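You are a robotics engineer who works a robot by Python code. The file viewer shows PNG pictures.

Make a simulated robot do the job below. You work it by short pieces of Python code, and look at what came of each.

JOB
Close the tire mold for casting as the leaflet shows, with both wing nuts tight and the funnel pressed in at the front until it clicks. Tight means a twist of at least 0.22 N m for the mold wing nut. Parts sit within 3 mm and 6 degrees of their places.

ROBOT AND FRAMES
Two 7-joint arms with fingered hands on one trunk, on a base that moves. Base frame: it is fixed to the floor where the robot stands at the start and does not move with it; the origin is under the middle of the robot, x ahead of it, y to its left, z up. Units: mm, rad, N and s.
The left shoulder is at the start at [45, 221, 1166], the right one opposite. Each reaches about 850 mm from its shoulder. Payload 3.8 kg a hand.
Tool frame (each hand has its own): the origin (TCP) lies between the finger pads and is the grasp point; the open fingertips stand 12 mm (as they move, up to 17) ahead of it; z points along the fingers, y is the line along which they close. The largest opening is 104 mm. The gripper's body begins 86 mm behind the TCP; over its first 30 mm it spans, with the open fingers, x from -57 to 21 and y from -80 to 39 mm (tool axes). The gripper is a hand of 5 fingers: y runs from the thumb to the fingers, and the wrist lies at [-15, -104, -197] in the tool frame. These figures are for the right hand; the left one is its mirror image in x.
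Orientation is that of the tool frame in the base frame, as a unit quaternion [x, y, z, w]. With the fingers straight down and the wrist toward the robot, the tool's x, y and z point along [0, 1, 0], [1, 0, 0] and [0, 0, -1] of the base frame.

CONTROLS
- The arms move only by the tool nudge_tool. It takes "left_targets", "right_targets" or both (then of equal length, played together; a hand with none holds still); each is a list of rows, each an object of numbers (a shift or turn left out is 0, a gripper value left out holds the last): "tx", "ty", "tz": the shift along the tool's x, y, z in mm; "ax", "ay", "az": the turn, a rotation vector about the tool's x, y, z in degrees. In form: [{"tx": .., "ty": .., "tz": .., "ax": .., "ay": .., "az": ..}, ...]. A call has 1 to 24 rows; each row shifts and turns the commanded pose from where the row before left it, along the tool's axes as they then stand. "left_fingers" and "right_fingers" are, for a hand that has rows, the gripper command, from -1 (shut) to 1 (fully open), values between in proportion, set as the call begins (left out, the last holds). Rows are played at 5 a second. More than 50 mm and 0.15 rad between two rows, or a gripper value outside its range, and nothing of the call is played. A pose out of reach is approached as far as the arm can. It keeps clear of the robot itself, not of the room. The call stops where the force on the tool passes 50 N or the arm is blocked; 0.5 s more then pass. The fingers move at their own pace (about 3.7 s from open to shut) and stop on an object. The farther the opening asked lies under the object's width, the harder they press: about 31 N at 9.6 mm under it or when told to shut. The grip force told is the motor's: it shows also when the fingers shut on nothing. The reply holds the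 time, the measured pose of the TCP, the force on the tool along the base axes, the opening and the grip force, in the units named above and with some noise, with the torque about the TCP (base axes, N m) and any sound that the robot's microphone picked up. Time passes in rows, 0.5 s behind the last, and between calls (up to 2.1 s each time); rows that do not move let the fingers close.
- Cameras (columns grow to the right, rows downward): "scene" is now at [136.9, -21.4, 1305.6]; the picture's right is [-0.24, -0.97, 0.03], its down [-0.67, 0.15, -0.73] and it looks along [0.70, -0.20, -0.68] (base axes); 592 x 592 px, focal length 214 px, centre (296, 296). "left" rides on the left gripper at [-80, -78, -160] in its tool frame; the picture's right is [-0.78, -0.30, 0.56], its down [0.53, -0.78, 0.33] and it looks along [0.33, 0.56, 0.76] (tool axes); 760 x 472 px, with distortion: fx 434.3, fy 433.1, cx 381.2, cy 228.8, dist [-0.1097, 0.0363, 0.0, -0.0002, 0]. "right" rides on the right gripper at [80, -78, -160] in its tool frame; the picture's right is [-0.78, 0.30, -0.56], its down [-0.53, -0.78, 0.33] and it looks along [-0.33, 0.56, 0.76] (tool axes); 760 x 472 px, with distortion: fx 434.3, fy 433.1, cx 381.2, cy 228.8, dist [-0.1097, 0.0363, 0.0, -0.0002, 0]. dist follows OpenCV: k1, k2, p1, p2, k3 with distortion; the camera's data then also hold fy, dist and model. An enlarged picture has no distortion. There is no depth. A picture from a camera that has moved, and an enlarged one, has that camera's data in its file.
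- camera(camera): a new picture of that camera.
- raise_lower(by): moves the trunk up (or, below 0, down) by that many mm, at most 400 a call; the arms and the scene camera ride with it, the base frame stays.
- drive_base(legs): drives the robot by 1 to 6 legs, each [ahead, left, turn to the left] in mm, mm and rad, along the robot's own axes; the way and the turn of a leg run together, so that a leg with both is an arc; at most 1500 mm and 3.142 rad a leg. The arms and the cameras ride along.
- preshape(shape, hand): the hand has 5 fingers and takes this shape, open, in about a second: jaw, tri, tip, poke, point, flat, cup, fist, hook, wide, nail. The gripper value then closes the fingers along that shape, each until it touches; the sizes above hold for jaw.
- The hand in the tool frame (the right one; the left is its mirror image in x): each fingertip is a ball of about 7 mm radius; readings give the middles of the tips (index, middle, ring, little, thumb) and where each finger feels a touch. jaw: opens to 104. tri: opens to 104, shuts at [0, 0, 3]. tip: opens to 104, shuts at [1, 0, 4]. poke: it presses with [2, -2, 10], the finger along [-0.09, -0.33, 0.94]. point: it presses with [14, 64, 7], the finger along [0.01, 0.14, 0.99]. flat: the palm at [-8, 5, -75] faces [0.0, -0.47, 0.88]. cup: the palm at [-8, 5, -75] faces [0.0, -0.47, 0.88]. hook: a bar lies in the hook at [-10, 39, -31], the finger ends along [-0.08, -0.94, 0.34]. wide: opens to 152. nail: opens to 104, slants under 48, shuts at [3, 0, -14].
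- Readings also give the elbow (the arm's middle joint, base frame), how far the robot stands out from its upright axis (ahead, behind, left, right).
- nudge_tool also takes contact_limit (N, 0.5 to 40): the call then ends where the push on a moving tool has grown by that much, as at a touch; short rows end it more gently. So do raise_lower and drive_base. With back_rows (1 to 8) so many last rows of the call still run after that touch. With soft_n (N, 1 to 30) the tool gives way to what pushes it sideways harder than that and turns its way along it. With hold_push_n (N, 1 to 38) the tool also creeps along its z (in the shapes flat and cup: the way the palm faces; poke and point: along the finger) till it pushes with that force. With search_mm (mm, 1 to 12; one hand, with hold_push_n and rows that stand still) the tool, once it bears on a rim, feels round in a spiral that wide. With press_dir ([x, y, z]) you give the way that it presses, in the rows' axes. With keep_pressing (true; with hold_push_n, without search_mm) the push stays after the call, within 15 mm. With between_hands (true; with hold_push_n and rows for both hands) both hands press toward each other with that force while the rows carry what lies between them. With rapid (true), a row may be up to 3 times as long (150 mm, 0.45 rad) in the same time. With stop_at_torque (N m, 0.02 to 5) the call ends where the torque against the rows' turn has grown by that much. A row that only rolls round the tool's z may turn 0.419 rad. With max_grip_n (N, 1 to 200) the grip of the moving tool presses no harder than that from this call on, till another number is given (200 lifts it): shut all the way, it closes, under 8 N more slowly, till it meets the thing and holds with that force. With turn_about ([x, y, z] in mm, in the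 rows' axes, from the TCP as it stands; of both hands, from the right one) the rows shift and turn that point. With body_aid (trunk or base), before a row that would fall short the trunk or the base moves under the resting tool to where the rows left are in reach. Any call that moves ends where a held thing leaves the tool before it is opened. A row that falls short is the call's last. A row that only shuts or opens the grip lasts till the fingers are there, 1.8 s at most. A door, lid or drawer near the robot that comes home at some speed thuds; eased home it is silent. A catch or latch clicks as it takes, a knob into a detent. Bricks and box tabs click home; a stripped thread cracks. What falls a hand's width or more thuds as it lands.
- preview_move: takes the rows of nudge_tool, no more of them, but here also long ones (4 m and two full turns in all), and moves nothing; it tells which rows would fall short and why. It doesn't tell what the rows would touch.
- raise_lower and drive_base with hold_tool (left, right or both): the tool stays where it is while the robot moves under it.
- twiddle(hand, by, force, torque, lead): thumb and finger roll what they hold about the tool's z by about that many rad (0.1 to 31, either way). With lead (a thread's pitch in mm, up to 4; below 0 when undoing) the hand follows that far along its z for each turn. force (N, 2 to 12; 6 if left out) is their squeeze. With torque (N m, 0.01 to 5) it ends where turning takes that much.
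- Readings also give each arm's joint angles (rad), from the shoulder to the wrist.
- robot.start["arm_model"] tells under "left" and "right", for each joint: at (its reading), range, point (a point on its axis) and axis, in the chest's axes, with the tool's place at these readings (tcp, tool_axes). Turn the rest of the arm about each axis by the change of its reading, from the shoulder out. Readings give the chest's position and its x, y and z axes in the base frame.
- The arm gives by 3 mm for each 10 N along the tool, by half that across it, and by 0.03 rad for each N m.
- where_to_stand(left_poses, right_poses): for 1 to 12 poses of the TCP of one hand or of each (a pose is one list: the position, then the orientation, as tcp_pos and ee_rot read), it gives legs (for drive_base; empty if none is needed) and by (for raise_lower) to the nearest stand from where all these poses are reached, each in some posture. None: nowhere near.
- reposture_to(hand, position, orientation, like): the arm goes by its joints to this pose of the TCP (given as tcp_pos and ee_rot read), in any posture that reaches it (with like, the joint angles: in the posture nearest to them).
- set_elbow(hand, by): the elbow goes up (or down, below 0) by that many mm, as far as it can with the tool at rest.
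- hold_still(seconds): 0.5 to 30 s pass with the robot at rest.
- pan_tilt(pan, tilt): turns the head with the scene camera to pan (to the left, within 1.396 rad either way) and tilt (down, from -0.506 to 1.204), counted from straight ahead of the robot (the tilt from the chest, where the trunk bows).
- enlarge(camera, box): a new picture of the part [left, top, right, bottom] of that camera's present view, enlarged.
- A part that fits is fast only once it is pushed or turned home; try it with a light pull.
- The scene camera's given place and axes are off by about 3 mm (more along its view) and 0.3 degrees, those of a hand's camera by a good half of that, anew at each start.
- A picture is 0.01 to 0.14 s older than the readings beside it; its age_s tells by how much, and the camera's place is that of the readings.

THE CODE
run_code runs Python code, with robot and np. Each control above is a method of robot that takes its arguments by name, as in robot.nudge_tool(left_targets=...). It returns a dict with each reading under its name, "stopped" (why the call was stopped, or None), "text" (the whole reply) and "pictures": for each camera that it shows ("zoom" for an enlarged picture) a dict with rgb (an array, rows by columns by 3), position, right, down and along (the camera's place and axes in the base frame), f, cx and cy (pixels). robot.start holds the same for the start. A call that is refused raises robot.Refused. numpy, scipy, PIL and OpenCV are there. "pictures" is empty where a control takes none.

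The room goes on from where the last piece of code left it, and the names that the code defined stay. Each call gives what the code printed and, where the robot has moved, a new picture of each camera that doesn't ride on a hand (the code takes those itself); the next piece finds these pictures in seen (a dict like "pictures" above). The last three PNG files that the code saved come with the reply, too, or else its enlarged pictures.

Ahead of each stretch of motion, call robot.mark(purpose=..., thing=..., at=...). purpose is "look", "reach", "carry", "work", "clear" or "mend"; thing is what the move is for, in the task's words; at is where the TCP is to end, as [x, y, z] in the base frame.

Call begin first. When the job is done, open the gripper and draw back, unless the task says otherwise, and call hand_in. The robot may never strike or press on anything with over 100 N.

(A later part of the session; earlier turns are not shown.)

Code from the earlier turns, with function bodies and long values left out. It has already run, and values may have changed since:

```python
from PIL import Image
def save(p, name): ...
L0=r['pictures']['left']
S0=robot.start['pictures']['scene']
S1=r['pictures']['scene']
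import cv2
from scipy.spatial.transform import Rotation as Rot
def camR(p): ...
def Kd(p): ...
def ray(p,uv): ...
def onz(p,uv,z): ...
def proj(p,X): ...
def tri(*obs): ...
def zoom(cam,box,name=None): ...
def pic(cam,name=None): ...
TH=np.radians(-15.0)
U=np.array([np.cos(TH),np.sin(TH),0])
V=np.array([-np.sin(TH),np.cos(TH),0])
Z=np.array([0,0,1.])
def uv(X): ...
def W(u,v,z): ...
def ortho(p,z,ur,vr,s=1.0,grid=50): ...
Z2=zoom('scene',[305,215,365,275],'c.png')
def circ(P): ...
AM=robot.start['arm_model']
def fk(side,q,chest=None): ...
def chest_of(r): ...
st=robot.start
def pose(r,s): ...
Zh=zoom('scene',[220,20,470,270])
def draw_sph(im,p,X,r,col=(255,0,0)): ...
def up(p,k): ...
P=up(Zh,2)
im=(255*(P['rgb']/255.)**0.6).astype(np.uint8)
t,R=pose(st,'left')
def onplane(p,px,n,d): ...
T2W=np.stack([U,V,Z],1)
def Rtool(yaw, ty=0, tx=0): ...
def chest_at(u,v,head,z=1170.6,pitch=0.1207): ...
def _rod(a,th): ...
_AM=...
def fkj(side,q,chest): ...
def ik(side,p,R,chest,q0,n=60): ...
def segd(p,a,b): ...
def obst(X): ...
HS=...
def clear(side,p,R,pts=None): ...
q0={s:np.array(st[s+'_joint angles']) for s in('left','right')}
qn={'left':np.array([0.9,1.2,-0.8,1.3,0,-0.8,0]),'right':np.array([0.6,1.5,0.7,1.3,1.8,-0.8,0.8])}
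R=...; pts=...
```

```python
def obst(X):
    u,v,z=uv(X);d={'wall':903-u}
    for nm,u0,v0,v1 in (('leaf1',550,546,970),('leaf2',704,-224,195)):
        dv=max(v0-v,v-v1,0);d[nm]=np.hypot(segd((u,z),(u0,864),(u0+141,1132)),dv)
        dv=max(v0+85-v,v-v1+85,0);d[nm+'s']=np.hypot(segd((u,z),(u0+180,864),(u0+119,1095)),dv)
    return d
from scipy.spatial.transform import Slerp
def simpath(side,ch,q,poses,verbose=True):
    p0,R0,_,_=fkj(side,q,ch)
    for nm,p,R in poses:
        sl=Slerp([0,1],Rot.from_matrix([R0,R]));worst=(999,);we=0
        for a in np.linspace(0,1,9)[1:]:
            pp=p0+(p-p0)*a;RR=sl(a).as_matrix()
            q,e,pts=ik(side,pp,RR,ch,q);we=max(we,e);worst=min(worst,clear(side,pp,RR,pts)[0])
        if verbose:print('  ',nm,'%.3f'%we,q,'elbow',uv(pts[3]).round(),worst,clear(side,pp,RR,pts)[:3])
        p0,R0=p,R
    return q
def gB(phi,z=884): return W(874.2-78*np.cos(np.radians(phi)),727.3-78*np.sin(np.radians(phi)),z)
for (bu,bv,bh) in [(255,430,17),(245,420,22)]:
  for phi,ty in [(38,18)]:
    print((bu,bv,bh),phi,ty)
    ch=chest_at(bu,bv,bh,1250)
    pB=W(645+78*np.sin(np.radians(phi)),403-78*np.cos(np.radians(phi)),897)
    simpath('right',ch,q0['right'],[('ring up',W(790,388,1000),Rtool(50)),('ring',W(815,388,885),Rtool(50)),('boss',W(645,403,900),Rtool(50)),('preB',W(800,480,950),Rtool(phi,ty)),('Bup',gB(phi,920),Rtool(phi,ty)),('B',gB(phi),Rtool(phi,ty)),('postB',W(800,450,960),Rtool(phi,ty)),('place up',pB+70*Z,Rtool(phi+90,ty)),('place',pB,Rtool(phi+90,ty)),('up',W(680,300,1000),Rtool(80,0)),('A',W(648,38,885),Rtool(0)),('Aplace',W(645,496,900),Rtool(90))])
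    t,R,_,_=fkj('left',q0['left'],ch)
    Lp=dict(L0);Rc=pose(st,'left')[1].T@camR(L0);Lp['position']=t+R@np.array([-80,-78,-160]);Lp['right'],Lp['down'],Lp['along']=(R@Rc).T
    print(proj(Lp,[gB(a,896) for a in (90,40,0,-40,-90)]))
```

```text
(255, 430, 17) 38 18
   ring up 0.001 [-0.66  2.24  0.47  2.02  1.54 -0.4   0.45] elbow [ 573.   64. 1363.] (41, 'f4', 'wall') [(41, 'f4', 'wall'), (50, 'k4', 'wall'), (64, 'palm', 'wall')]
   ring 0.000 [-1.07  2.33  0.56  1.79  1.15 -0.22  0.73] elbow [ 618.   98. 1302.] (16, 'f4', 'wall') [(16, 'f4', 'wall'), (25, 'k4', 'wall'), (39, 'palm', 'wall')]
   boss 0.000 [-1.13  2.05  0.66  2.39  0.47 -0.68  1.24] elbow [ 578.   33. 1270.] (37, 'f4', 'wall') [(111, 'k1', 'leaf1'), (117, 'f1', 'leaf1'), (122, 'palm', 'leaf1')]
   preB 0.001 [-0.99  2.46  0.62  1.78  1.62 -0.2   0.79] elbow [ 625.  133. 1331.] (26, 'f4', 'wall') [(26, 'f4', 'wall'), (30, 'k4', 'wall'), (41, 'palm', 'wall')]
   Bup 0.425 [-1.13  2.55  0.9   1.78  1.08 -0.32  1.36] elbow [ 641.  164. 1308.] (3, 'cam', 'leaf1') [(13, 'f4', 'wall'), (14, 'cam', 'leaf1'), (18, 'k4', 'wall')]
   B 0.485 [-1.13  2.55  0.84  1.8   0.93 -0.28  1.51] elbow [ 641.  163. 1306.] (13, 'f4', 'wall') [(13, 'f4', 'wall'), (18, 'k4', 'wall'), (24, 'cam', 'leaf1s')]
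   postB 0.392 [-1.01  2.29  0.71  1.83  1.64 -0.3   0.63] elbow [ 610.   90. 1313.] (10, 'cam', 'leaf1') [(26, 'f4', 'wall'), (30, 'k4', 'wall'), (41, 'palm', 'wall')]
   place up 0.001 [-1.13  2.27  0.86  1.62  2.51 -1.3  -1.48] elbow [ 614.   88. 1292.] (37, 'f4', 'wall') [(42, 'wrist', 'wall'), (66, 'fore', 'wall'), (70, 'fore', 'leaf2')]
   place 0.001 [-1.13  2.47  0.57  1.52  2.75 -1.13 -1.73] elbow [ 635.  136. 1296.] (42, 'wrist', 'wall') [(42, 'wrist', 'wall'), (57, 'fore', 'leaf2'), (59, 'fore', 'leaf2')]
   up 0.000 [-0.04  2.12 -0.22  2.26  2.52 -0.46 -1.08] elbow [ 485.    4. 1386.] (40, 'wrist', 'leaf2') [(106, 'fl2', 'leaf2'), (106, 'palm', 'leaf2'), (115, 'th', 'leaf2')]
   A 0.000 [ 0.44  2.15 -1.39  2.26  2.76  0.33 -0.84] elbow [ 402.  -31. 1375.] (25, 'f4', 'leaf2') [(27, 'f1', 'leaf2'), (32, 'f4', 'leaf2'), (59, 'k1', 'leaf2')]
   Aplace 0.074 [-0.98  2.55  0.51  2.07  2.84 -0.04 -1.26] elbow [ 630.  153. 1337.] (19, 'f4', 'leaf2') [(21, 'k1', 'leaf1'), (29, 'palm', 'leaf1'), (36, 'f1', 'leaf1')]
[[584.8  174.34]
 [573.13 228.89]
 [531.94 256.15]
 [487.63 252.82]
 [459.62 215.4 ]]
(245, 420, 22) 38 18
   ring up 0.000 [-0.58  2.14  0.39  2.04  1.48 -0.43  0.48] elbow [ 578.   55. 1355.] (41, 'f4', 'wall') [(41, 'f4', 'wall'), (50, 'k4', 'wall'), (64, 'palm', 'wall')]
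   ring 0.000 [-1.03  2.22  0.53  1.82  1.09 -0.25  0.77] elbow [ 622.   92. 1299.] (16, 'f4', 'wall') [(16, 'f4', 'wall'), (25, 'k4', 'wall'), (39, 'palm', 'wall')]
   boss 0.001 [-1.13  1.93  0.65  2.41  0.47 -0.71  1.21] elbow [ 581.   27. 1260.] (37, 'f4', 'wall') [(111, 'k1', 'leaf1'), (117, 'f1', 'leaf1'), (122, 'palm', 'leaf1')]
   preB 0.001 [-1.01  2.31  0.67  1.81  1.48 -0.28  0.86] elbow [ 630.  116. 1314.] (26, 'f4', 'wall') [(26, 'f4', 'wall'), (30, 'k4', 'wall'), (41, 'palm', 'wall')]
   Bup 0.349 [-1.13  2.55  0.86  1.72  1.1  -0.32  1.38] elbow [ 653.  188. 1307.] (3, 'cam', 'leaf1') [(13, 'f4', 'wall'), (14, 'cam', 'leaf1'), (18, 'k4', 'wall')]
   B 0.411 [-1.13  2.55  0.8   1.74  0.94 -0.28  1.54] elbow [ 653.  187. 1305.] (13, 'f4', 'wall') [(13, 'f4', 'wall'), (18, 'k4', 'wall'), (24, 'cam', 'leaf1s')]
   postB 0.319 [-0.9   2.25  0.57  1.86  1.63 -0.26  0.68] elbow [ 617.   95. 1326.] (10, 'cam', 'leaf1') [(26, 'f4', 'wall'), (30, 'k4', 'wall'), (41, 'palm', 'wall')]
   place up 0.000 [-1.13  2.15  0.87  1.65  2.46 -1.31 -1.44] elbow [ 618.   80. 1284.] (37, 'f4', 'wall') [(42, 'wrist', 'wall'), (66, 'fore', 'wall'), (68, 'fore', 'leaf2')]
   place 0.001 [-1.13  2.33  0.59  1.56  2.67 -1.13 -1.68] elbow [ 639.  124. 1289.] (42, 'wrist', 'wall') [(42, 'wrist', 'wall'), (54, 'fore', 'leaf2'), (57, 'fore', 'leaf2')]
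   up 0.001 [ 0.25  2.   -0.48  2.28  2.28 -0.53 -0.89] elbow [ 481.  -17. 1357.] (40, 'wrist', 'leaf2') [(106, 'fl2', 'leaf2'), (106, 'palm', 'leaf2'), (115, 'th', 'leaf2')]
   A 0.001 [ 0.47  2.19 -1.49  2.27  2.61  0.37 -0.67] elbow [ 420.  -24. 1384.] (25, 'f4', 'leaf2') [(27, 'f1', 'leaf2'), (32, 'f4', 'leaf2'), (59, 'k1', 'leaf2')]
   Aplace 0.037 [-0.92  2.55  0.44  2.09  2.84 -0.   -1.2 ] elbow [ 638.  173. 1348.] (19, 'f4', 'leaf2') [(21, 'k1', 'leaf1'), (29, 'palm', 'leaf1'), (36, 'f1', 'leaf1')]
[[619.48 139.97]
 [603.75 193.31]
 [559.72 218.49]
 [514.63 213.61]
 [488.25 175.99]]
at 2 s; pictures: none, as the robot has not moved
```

```python
for (bu,bv,bh) in [(255,425,15),(245,420,22)]:
 for qs in ([0.9,0.4,-0.8,1.7,0.6,-1.0,0.3],[1.4,0.5,-1.3,1.7,0.9,-1.0,0.3]):
    phi,ty=38,20
    print((bu,bv,bh),qs)
    ch=chest_at(bu,bv,bh,1250)
    q,e,_=ik('right',W(740,370,1010),Rtool(50),ch,qs);print(q,e)
    pB=W(645+78*np.sin(np.radians(phi)),403-78*np.cos(np.radians(phi)),897)
    simpath('right',ch,q,[('ring',W(815,388,885),Rtool(50)),('boss',W(645,403,900),Rtool(50)),('preB',W(800,480,920),Rtool(phi,ty)),('Bup',gB(phi,915),Rtool(phi,ty)),('B',gB(phi),Rtool(phi,ty)),('postB',W(800,450,910),Rtool(phi,ty)),('place up',pB+70*Z,Rtool(phi+90,ty)),('place',pB,Rtool(phi+90,ty)),('up',W(680,300,1000),Rtool(80,0)),('A',W(648,38,885),Rtool(0)),('Aplace',W(645,496,900),Rtool(90))])
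```

```text
(255, 425, 15) [0.9, 0.4, -0.8, 1.7, 0.6, -1.0, 0.3]
[ 0.64  1.04 -0.53  2.19  1.08 -1.24  0.23] 7.206344959194473e-05
   ring 0.000 [ 0.64  0.8  -0.69  1.75  0.94 -1.02 -0.01] elbow [ 529.   64. 1070.] (16, 'f4', 'wall') [(16, 'f4', 'wall'), (25, 'k4', 'wall'), (39, 'palm', 'wall')]
   boss 0.000 [ 0.31  1.01 -0.69  2.36  0.61 -1.09  0.45] elbow [ 470.    7. 1081.] (37, 'f4', 'wall') [(111, 'k1', 'leaf1'), (117, 'f1', 'leaf1'), (122, 'palm', 'leaf1')]
   preB 0.000 [ 0.69  0.6  -0.65  1.69  0.97 -1.09  0.31] elbow [ 544.  116. 1047.] (25, 'f4', 'wall') [(25, 'f4', 'wall'), (29, 'k4', 'wall'), (39, 'palm', 'wall')]
   Bup 0.000 [ 0.99  0.05 -0.84  1.1   0.73 -1.    0.4 ] elbow [ 581.  290. 1072.] (13, 'cam', 'leaf1') [(13, 'f4', 'wall'), (16, 'k4', 'wall'), (20, 'cam', 'leaf1')]
   B 0.000 [ 0.96  0.03 -0.85  1.04  0.73 -0.93  0.37] elbow [ 575.  294. 1065.] (13, 'f4', 'wall') [(13, 'f4', 'wall'), (16, 'k4', 'wall'), (26, 'palm', 'wall')]
   postB 0.000 [ 0.64  0.68 -0.63  1.71  1.03 -1.05  0.26] elbow [ 534.   93. 1051.] (14, 'f4', 'wall') [(25, 'f4', 'wall'), (29, 'k4', 'wall'), (39, 'palm', 'wall')]
   place up 0.000 [ 0.91  0.72 -0.74  1.55  1.73 -1.92 -1.12] elbow [ 575.   97. 1098.] (32, 'wrist', 'wall') [(37, 'wrist', 'wall'), (59, 'fore', 'leaf2'), (61, 'fore', 'leaf2')]
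   place 0.000 [ 0.84  0.69 -0.8   1.45  1.64 -1.83 -1.25] elbow [ 565.  102. 1079.] (37, 'wrist', 'wall') [(37, 'wrist', 'wall'), (43, 'fore', 'leaf2'), (43, 'fore', 'leaf2')]
   up 0.001 [ 0.25  1.52 -0.27  2.23  1.78 -0.93 -0.58] elbow [ 460.  -52. 1226.] (39, 'wrist', 'leaf2') [(106, 'fl2', 'leaf2'), (106, 'palm', 'leaf2'), (115, 'th', 'leaf2')]
   A 0.001 [-0.11  2.25 -0.99  2.26  2.46  0.49 -0.31] elbow [ 468.    1. 1402.] (25, 'f4', 'leaf2') [(27, 'f1', 'leaf2'), (32, 'f4', 'leaf2'), (59, 'k1', 'leaf2')]
   Aplace 0.104 [-1.02  2.55  0.56  2.04  2.84 -0.06 -1.29] elbow [ 624.  137. 1327.] (19, 'f4', 'leaf2') [(21, 'k1', 'leaf1'), (29, 'palm', 'leaf1'), (36, 'f1', 'leaf1')]
(255, 425, 15) [1.4, 0.5, -1.3, 1.7, 0.9, -1.0, 0.3]
[ 1.22  1.25 -1.19  2.19  1.2  -0.99  0.36] 0.00027571676818932087
   ring 0.000 [ 1.1   0.99 -1.31  1.75  1.09 -0.76  0.2 ] elbow [ 565.   41. 1149.] (16, 'f4', 'wall') [(16, 'f4', 'wall'), (25, 'k4', 'wall'), (39, 'palm', 'wall')]
   boss 0.000 [ 0.93  1.19 -1.33  2.36  0.62 -0.91  0.74] elbow [ 521.   -3. 1157.] (37, 'f4', 'wall') [(111, 'k1', 'leaf1'), (117, 'f1', 'leaf1'), (122, 'palm', 'leaf1')]
   preB 0.000 [ 1.1   0.83 -1.23  1.69  1.2  -0.79  0.51] elbow [ 585.   79. 1132.] (25, 'f4', 'wall') [(25, 'f4', 'wall'), (29, 'k4', 'wall'), (39, 'palm', 'wall')]
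   Bup 0.000 [ 1.23  0.18 -1.29  1.1   1.05 -0.81  0.6 ] elbow [ 618.  266. 1123.] (13, 'cam', 'leaf1') [(13, 'f4', 'wall'), (16, 'k4', 'wall'), (20, 'cam', 'leaf1')]
   B 0.000 [ 1.19  0.16 -1.31  1.04  1.05 -0.75  0.56] elbow [ 611.  272. 1113.] (13, 'f4', 'wall') [(13, 'f4', 'wall'), (16, 'k4', 'wall'), (26, 'palm', 'wall')]
   postB 0.000 [ 1.07  0.91 -1.22  1.71  1.25 -0.75  0.44] elbow [ 574.   60. 1136.] (14, 'f4', 'wall') [(25, 'f4', 'wall'), (29, 'k4', 'wall'), (39, 'palm', 'wall')]
   place up 0.000 [ 1.21  0.86 -1.18  1.55  1.97 -1.7  -1.18] elbow [ 592.   73. 1157.] (32, 'wrist', 'wall') [(37, 'wrist', 'wall'), (58, 'fore', 'leaf2'), (62, 'fore', 'leaf2')]
   place 0.000 [ 1.12  0.82 -1.24  1.45  1.9  -1.62 -1.3 ] elbow [ 589.   84. 1134.] (37, 'wrist', 'wall') [(37, 'wrist', 'wall'), (40, 'fore', 'leaf2'), (41, 'fore', 'leaf2')]
   up 0.000 [ 1.04  1.55 -1.07  2.23  1.81 -0.89 -0.59] elbow [ 462.  -52. 1238.] (39, 'wrist', 'leaf2') [(106, 'fl2', 'leaf2'), (106, 'palm', 'leaf2'), (115, 'th', 'leaf2')]
   A 0.001 [ 1.32  2.14 -1.93  2.26  0.58 -0.43  1.01] elbow [ 298.  -64. 1284.] (25, 'f4', 'leaf2') [(27, 'f1', 'leaf2'), (32, 'f4', 'leaf2'), (59, 'k1', 'leaf2')]
   Aplace 0.001 [ 1.34  0.86 -1.64  2.03  1.31 -0.73 -0.15] elbow [ 599.   76. 1171.] (19, 'f4', 'leaf2') [(21, 'k1', 'leaf1'), (29, 'palm', 'leaf1'), (36, 'f1', 'leaf1')]
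(245, 420, 22) [0.9, 0.4, -0.8, 1.7, 0.6, -1.0, 0.3]
[ 0.45  1.27 -0.37  2.25  1.15 -1.11  0.31] 3.2965291623662766e-05
   ring 0.000 [ 0.51  0.95 -0.58  1.82  0.96 -0.96  0.05] elbow [ 540.   53. 1086.] (16, 'f4', 'wall') [(16, 'f4', 'wall'), (25, 'k4', 'wall'), (39, 'palm', 'wall')]
   boss 0.000 [ 0.14  1.15 -0.54  2.41  0.59 -1.01  0.57] elbow [ 493.   -1. 1114.] (37, 'f4', 'wall') [(111, 'k1', 'leaf1'), (117, 'f1', 'leaf1'), (122, 'palm', 'leaf1')]
   preB 0.000 [ 0.59  0.74 -0.56  1.76  1.   -1.05  0.36] elbow [ 555.  104. 1056.] (25, 'f4', 'wall') [(25, 'f4', 'wall'), (29, 'k4', 'wall'), (39, 'palm', 'wall')]
   Bup 0.000 [ 0.94  0.19 -0.78  1.21  0.72 -1.02  0.46] elbow [ 593.  282. 1063.] (13, 'cam', 'leaf1') [(13, 'f4', 'wall'), (16, 'k4', 'wall'), (20, 'cam', 'leaf1')]
   B 0.000 [ 0.92  0.18 -0.79  1.15  0.72 -0.95  0.43] elbow [ 586.  285. 1056.] (13, 'f4', 'wall') [(13, 'f4', 'wall'), (16, 'k4', 'wall'), (26, 'palm', 'wall')]
   postB 0.000 [ 0.53  0.82 -0.53  1.78  1.06 -1.    0.31] elbow [ 545.   81. 1064.] (14, 'f4', 'wall') [(25, 'f4', 'wall'), (29, 'k4', 'wall'), (39, 'palm', 'wall')]
   place up 0.000 [ 0.8   0.87 -0.64  1.62  1.78 -1.88 -1.1 ] elbow [ 582.   87. 1104.] (32, 'wrist', 'wall') [(37, 'wrist', 'wall'), (57, 'fore', 'leaf2'), (58, 'fore', 'leaf2')]
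   place 0.000 [ 0.73  0.83 -0.69  1.53  1.68 -1.79 -1.24] elbow [ 573.   93. 1085.] (37, 'wrist', 'wall') [(37, 'wrist', 'wall'), (40, 'fore', 'leaf2'), (41, 'fore', 'leaf2')]
   up 0.001 [ 0.27  1.98 -0.49  2.28  2.25 -0.54 -0.87] elbow [ 480.  -20. 1353.] (39, 'wrist', 'leaf2') [(106, 'fl2', 'leaf2'), (106, 'palm', 'leaf2'), (115, 'th', 'leaf2')]
   A 0.001 [ 0.45  2.19 -1.48  2.27  2.6   0.37 -0.64] elbow [ 423.  -22. 1385.] (25, 'f4', 'leaf2') [(27, 'f1', 'leaf2'), (32, 'f4', 'leaf2'), (59, 'k1', 'leaf2')]
   Aplace 0.037 [-0.92  2.55  0.44  2.09  2.84 -0.   -1.2 ] elbow [ 638.  173. 1348.] (19, 'f4', 'leaf2') [(21, 'k1', 'leaf1'), (29, 'palm', 'leaf1'), (36, 'f1', 'leaf1')]
(245, 420, 22) [1.4, 0.5, -1.3, 1.7, 0.9, -1.0, 0.3]
[ 1.19  1.44 -1.18  2.25  1.22 -0.92  0.39] 8.149212124161698e-05
   ring 0.000 [ 1.06  1.16 -1.3   1.82  1.09 -0.7   0.26] elbow [ 577.   38. 1168.] (16, 'f4', 'wall') [(16, 'f4', 'wall'), (25, 'k4', 'wall'), (39, 'palm', 'wall')]
   boss 0.000 [ 0.9   1.34 -1.33  2.41  0.57 -0.86  0.84] elbow [ 539.   -1. 1183.] (37, 'f4', 'wall') [(111, 'k1', 'leaf1'), (117, 'f1', 'leaf1'), (122, 'palm', 'leaf1')]
   preB 0.000 [ 1.08  1.   -1.23  1.76  1.21 -0.73  0.57] elbow [ 598.   74. 1149.] (25, 'f4', 'wall') [(25, 'f4', 'wall'), (29, 'k4', 'wall'), (39, 'palm', 'wall')]
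   Bup 0.000 [ 1.22  0.35 -1.28  1.21  1.03 -0.8   0.69] elbow [ 635.  257. 1125.] (13, 'cam', 'leaf1') [(13, 'f4', 'wall'), (16, 'k4', 'wall'), (20, 'cam', 'leaf1')]
   B 0.000 [ 1.19  0.33 -1.3   1.15  1.02 -0.74  0.66] elbow [ 629.  263. 1114.] (13, 'f4', 'wall') [(13, 'f4', 'wall'), (16, 'k4', 'wall'), (26, 'palm', 'wall')]
   postB 0.000 [ 1.04  1.08 -1.23  1.78  1.26 -0.68  0.5 ] elbow [ 586.   55. 1155.] (14, 'f4', 'wall') [(25, 'f4', 'wall'), (29, 'k4', 'wall'), (39, 'palm', 'wall')]
   place up 0.001 [ 1.16  1.04 -1.16  1.62  2.02 -1.65 -1.18] elbow [ 600.   67. 1169.] (32, 'wrist', 'wall') [(37, 'wrist', 'wall'), (56, 'fore', 'leaf2'), (61, 'fore', 'leaf2')]
   place 0.000 [ 1.07  0.99 -1.21  1.53  1.95 -1.56 -1.29] elbow [ 599.   77. 1147.] (37, 'wrist', 'wall') [(37, 'wrist', 'wall'), (38, 'fore', 'leaf2'), (39, 'fore', 'leaf2')]
   up 0.000 [ 1.01  1.76 -1.1   2.28  1.91 -0.78 -0.65] elbow [ 465.  -46. 1274.] (39, 'wrist', 'leaf2') [(106, 'fl2', 'leaf2'), (106, 'palm', 'leaf2'), (115, 'th', 'leaf2')]
   A 0.001 [ 1.47  2.34 -2.06  2.27  0.68 -0.43  0.83] elbow [ 285.  -50. 1272.] (25, 'f4', 'leaf2') [(27, 'f1', 'leaf2'), (32, 'f4', 'leaf2'), (59, 'k1', 'leaf2')]
   Aplace 0.001 [ 1.51  1.   -1.83  2.09  1.31 -0.62 -0.06] elbow [ 619.   83. 1205.] (19, 'f4', 'leaf2') [(21, 'k1', 'leaf1'), (29, 'palm', 'leaf1'), (36, 'f1', 'leaf1')]
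at 2 s; pictures: none, as the robot has not moved
```

```python
LAST={'r':st}
def rep(r,sides=('right',),extra=False):
    LAST['r']=r
    print('t',r['time_s'],'stopped:',r['stopped'])
    for s in sides:
        p,R=pose(r,s);Rt=T2W.T@R
        yaw=np.degrees(np.arctan2(Rt[1,1],Rt[0,1]));e=Rot.from_matrix(Rtool(yaw).T@R).as_rotvec()
        print(s,'uvz',uv(p).round(1),'yaw %.1f'%yaw,'tilt',np.degrees(e).round(1),'F',uv(r[s+'_ft_force']).round(1),'M',uv(r[s+'_moment']).round(2),'gap',r[s+'_finger_gap'],'grip',r[s+'_gripper_force'])
        print('  q',r[s+'_joint angles'],'elbow',uv(r[s+'_elbow']).round(),'tips',r[s+'_fingertips'])
    for k in r:
        if k not in st and k!='pictures': print('  ',k,':',r[k])
    lines=[l for l in r['text'].split('\n') if l.split(':')[0] not in r]
    if lines: print('  text:',lines)
    if extra: print('base',r['robot x, y, heading'],'chest',uv(r['chest position']),r['chest axes'],r['trunk travel left (down, up)'])
    return r
def mark(purpose,thing,at): robot.mark(purpose=purpose,thing=thing,at=[float(round(x,1)) for x in at])
def quat(R): return [float(x) for x in Rot.from_matrix(R).as_quat()]
mark('reach','yellow ring',W(815,388,883))
r=rep(robot.raise_lower(by=75),('left','right'),True)
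ch=chest_of(r)
pr=W(760-240,385-425,1010);Rr=Rtool(70)
q,e,pts=ik('right',pr,Rr,ch,[1.22,1.2,-1.19,2.1,1.3,-1.0,0.1]);print(q,e,uv(pts[3]))
qa=np.array(r['right_joint angles'])
for a in np.linspace(0,1,6):
    t,R,pts,_=fkj('right',qa+(q-qa)*a,ch);print(uv(t).round(),clear('right',t,R,pts)[0])
qready=q
```

```text
t 3.0 stopped: None
left uvz [ 431.8  284.3 1200.3] yaw 15.0 tilt [0.2 0.2 0. ] F [ 0.3  0.4 -0.5] M [-0.03 -0.03 -0.02] gap 103.6 grip 0.0
  q [1.164, 0.565, -0.532, 1.963, 0.787, -2.009, 0.726] elbow [ 162.  420. 1154.] tips [[-6.0, 58.8, 2.9], [11.0, 59.2, 3.5], [27.6, 59.6, 0.2], [43.1, 56.9, -19.3], [0.8, -58.8, 1.8]]
right uvz [ 458.4  -93.4 1270.1] yaw 15.0 tilt [-0.2  0.1 -0. ] F [ 0.5 -0.3  0.6] M [0.02 0.01 0.03] gap 103.6 grip 0.1
  q [-0.012, 2.262, 0.583, 2.091, 1.92, -1.121, 0.869] elbow [ 173. -405. 1446.] tips [[6.5, 58.1, 4.0], [-10.7, 58.6, 4.0], [-27.5, 59.3, 0.4], [-42.8, 57.1, -18.9], [-0.2, -59.3, 2.1]]
base [1.3, 0.3, -0.002] chest [ -14.73   -2.6  1247.6 ] [[0.9987, 0.0, -0.0515], [0.0, 1.0, 0.0], [0.0515, 0.0, 0.9987]] [-318.0, 138.0]
[ 1.22  1.07 -1.2   1.84  1.56 -1.01 -0.28] 2.577046164202865e-05 [ 293.52 -400.64 1191.42]
[ 458.  -93. 1269.] (369, 'f4', 'leaf2')
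[ 499. -190. 1254.] (326, 'f4', 'leaf2')
[ 521. -232. 1195.] (278, 'f4', 'leaf2')
[ 534. -207. 1121.] (221, 'f4', 'leaf2')
[ 535. -131. 1057.] (188, 'f4', 'leaf2')
[ 520.  -40. 1010.] (188, 'f4', 'leaf2')
at 3 s; pictures: scene
```

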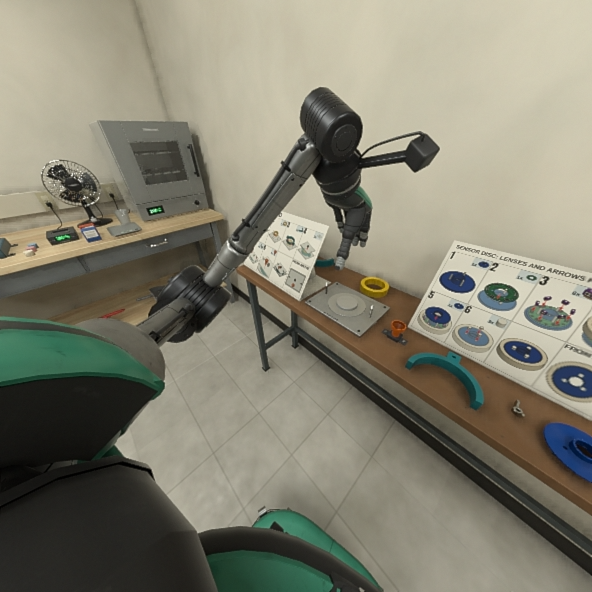

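```python
def zoom_at(cam,X,half,name=None,full=None):
    # enlarged picture round world point X, half = half height of the view in mm
    p=full if full is not None else pic(cam)
    X=np.array(X,float);c=proj(p,X)[0];d=(X-p['position'])@p['along']
    H,Wd=p['rgb'].shape[:2];h=max(half*p['f']/d,H/14);w=h*Wd/H
    h=min(h,H/2);w=min(w,Wd/2)
    cx=np.clip(c[0],w,Wd-w);cy=np.clip(c[1],h,H-h)
    return zoom(cam,[cx-w,cy-h,cx+w,cy+h],name)
N1a=zoom_at('right',W(612,-105,872),35); N1b=zoom_at('scene',W(612,-105,872),35)
SAa=zoom_at('right',W(605,38,885),100); SAb=zoom_at('scene',W(605,38,885),130)
SBa=zoom_at('left',W(850,700,885),100)
pr=W(760-260,385-430,1010)
q,e,pts=ik('right',pr,Rr,ch,qready)
r=rep(robot.reposture_to(hand='right',position=pr.tolist(),orientation=quat(Rr),like=q.tolist()),('right',),True)
r=rep(robot.preshape(shape='wide',hand='right'))
R1=pic('right','a.png')
save(N1a,'b.png');save(N1b,'c.png')
```

```text
t 6.3 stopped: None
right uvz [ 501.2  -45.  1009.3] yaw 69.8 tilt [-0.1 -0.1  0. ] F [-0.3 -0.4 -0.2] M [-0.02 -0.01  0.  ] gap 103.6 grip 0.1
  q [1.229, 1.131, -1.223, 1.932, 1.548, -0.981, -0.229] elbow [ 286. -414. 1197.] tips [[6.5, 58.1, 4.0], [-10.7, 58.6, 4.0], [-27.5, 59.3, 0.4], [-42.8, 57.1, -18.9], [-0.2, -59.3, 2.1]]
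base [1.4, 0.3, -0.002] chest [ -13.9    -4.14 1246.1 ] [[0.9986, 0.0, -0.0528], [0.0, 1.0, 0.0], [0.0528, 0.0, 0.9986]] [-318.0, 138.0]
t 7.2 stopped: None
right uvz [ 501.1  -45.3 1009.4] yaw 69.8 tilt [-0.3 -0.   0. ] F [ 0.1 -0.2  0.1] M [-0.   -0.02  0.  ] gap 150.2 grip 0.1
  q [1.227, 1.133, -1.222, 1.932, 1.548, -0.981, -0.229] elbow [ 286. -414. 1197.] tips [[6.2, 82.0, -12.5], [-11.6, 82.1, -13.3], [-28.2, 81.0, -14.8], [-44.4, 72.9, -32.5], [-0.5, -83.4, -13.5]]
at 7 s; pictures: scene, a.png, b.png, c.png
```

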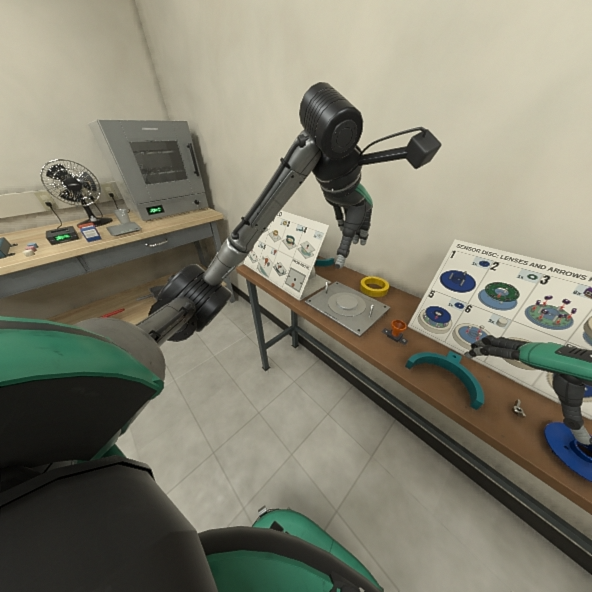

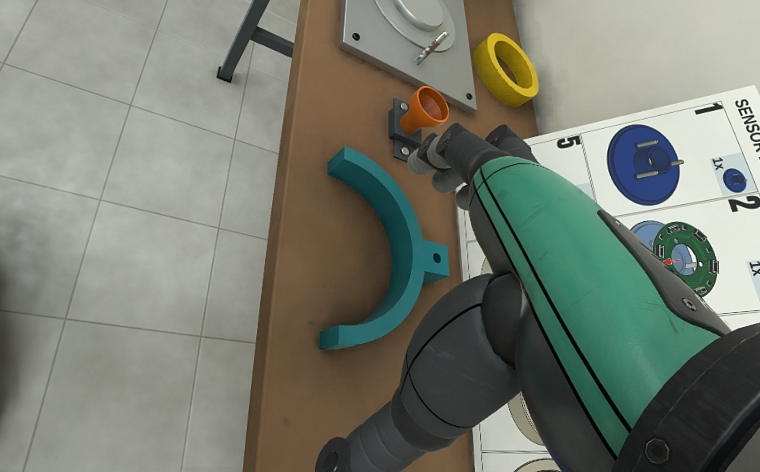

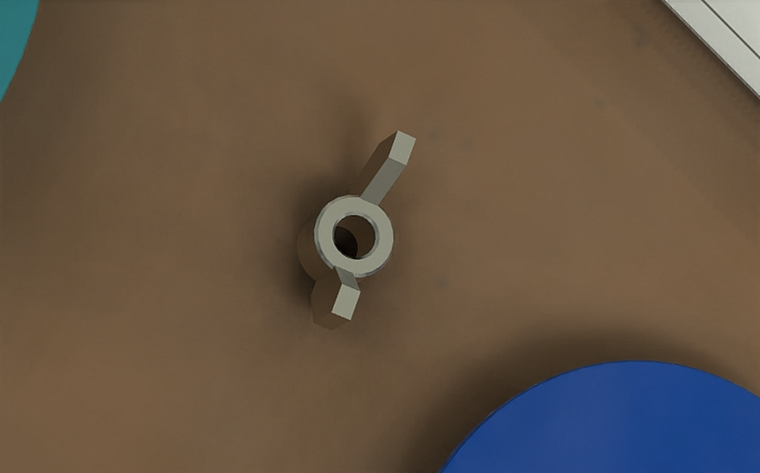

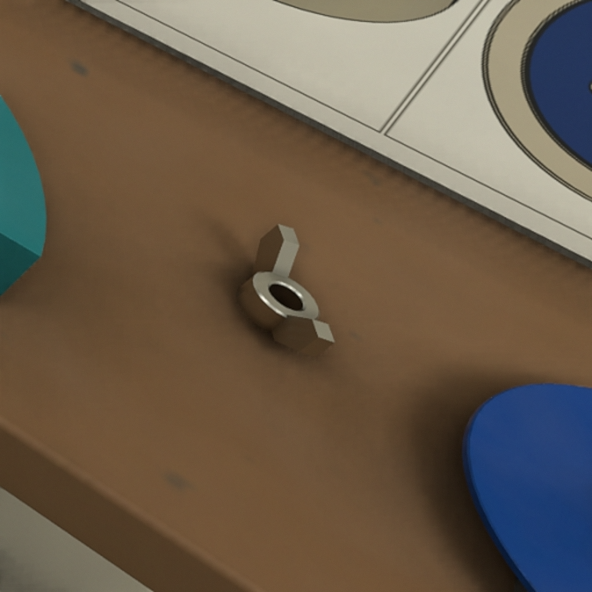

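```python
SAc=zoom('right',[215,135,575,358]); SAd=zoom('right',[385,225,485,287]); FUa=zoom('right',[320,0,580,162])
SBb=zoom_at('scene',W(850,670,885),100)
d=W(260,430,0)
r=rep(robot.drive_base(legs=[[float(d[0]),float(d[1]),0.0]]),('left','right'),True)
r=robot.pan_tilt(pan=-0.45,tilt=0.95)
S2=pic('scene');L2=pic('left','a.png');R2=pic('right','b.png')
```

```text
t 11.1 stopped: None
left uvz [ 684.   720.6 1201.2] yaw 15.4 tilt [ 0.1 -0.1 -0. ] F [-0.3 -0.3  0.1] M [-0.03  0.   -0.01] gap 103.6 grip 0.0
  q [1.173, 0.564, -0.531, 1.962, 0.787, -2.012, 0.724] elbow [ 412.  856. 1155.] tips [[-6.0, 58.8, 2.9], [11.0, 59.2, 3.5], [27.6, 59.6, 0.2], [43.1, 56.9, -19.3], [0.8, -58.8, 1.8]]
right uvz [ 754.5  393.  1009. ] yaw 70.2 tilt [-0.2  0.1 -0. ] F [-0.4  0.3  0.4] M [0.01 0.01 0.  ] gap 151.8 grip 0.1
  q [1.227, 1.133, -1.222, 1.932, 1.548, -0.981, -0.229] elbow [ 537.   17. 1197.] tips [[6.1, 83.3, -13.5], [-11.5, 83.0, -12.3], [-27.6, 82.8, -17.3], [-46.4, 77.5, -37.5], [-0.2, -84.4, -15.3]]
base [358.2, 356.1, 0.007] chest [ 239.11  430.56 1246.3 ] [[0.9986, 0.0066, -0.0533], [-0.0066, 1.0, -0.0005], [0.0533, 0.0008, 0.9986]] [-317.0, 139.0]
at 13 s; pictures: scene, a.png, b.png
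```

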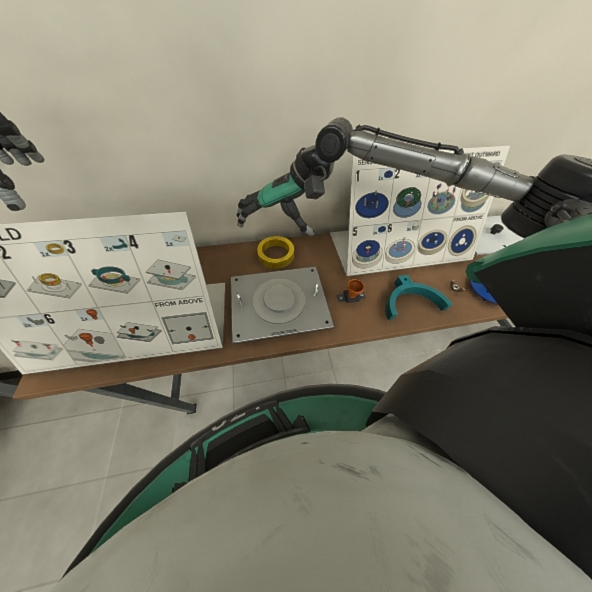

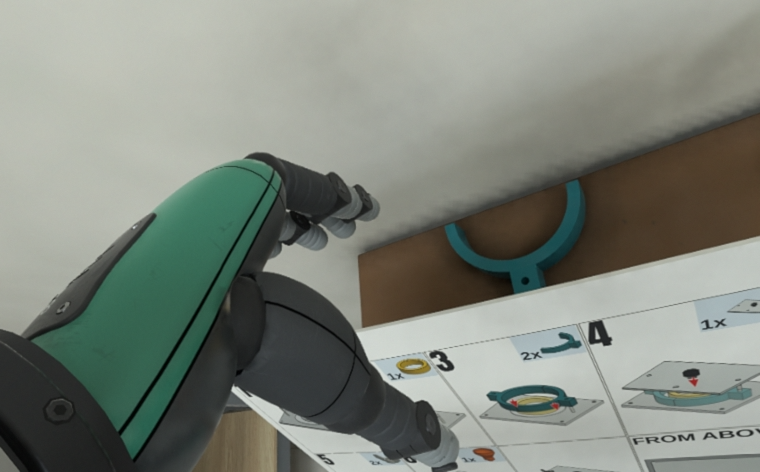

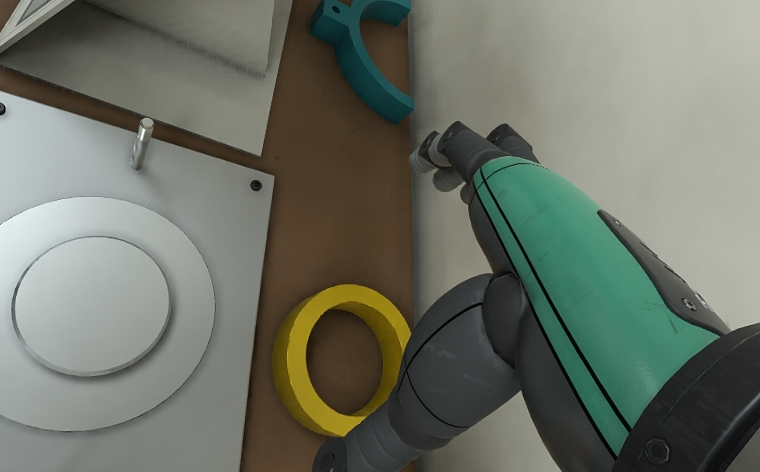

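```python
PS=zoom('scene',[225,230,345,350],'a.png')
PR=zoom('right',[0,80,560,428]); PR2=zoom('right',[0,180,420,441],'b.png')
PRb=zoom('right',[240,0,460,137]); PLb=zoom('left',[410,165,630,302],'c.png')
PRs=zoom('right',[100,105,280,217])
LF=zoom('scene',[0,205,230,385])
POSE2={s:pose(r,s) for s in('left','right')}
```

```text
at 13 s; pictures: a.png, b.png, c.png
```

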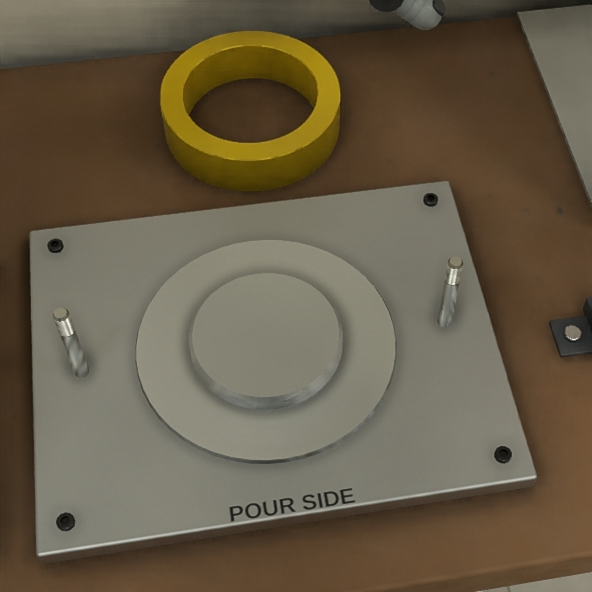

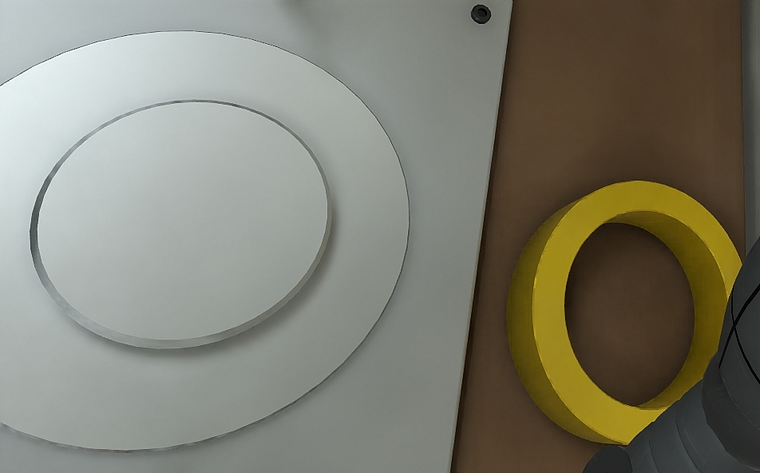

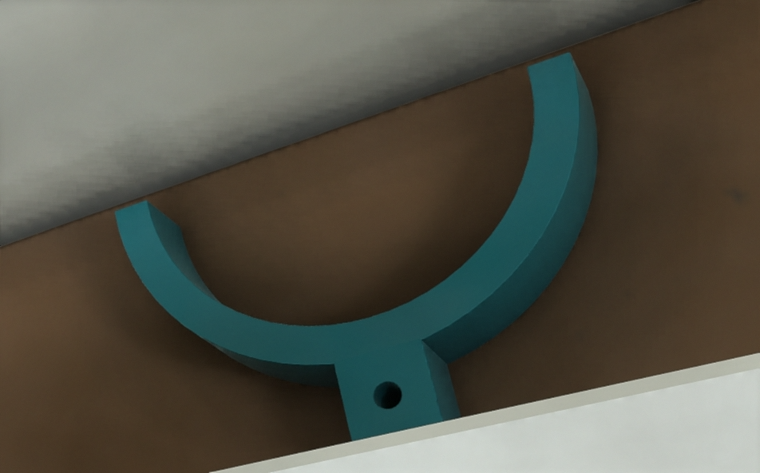

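```python
def stack(ps,name,ax=0):
    ims=[p['rgb'] if isinstance(p,dict) else p for p in ps]
    if ax==0:
        w=max(i.shape[1] for i in ims);ims=[np.pad(i,((0,(-i.shape[0])%100),(0,w-i.shape[1]),(0,0))) for i in ims]
    else:
        h=max(i.shape[0] for i in ims);ims=[np.pad(i,((0,h-i.shape[0]),(0,(-i.shape[1])%100),(0,0))) for i in ims]
    Image.fromarray(np.concatenate(ims,ax)).save(name)
stack([SAc,FUa],'a.png');stack([PRb,PRs],'b.png');save(up(LF,1.6),'c.png')
```

```text
at 13 s; pictures: a.png, b.png, c.png
```

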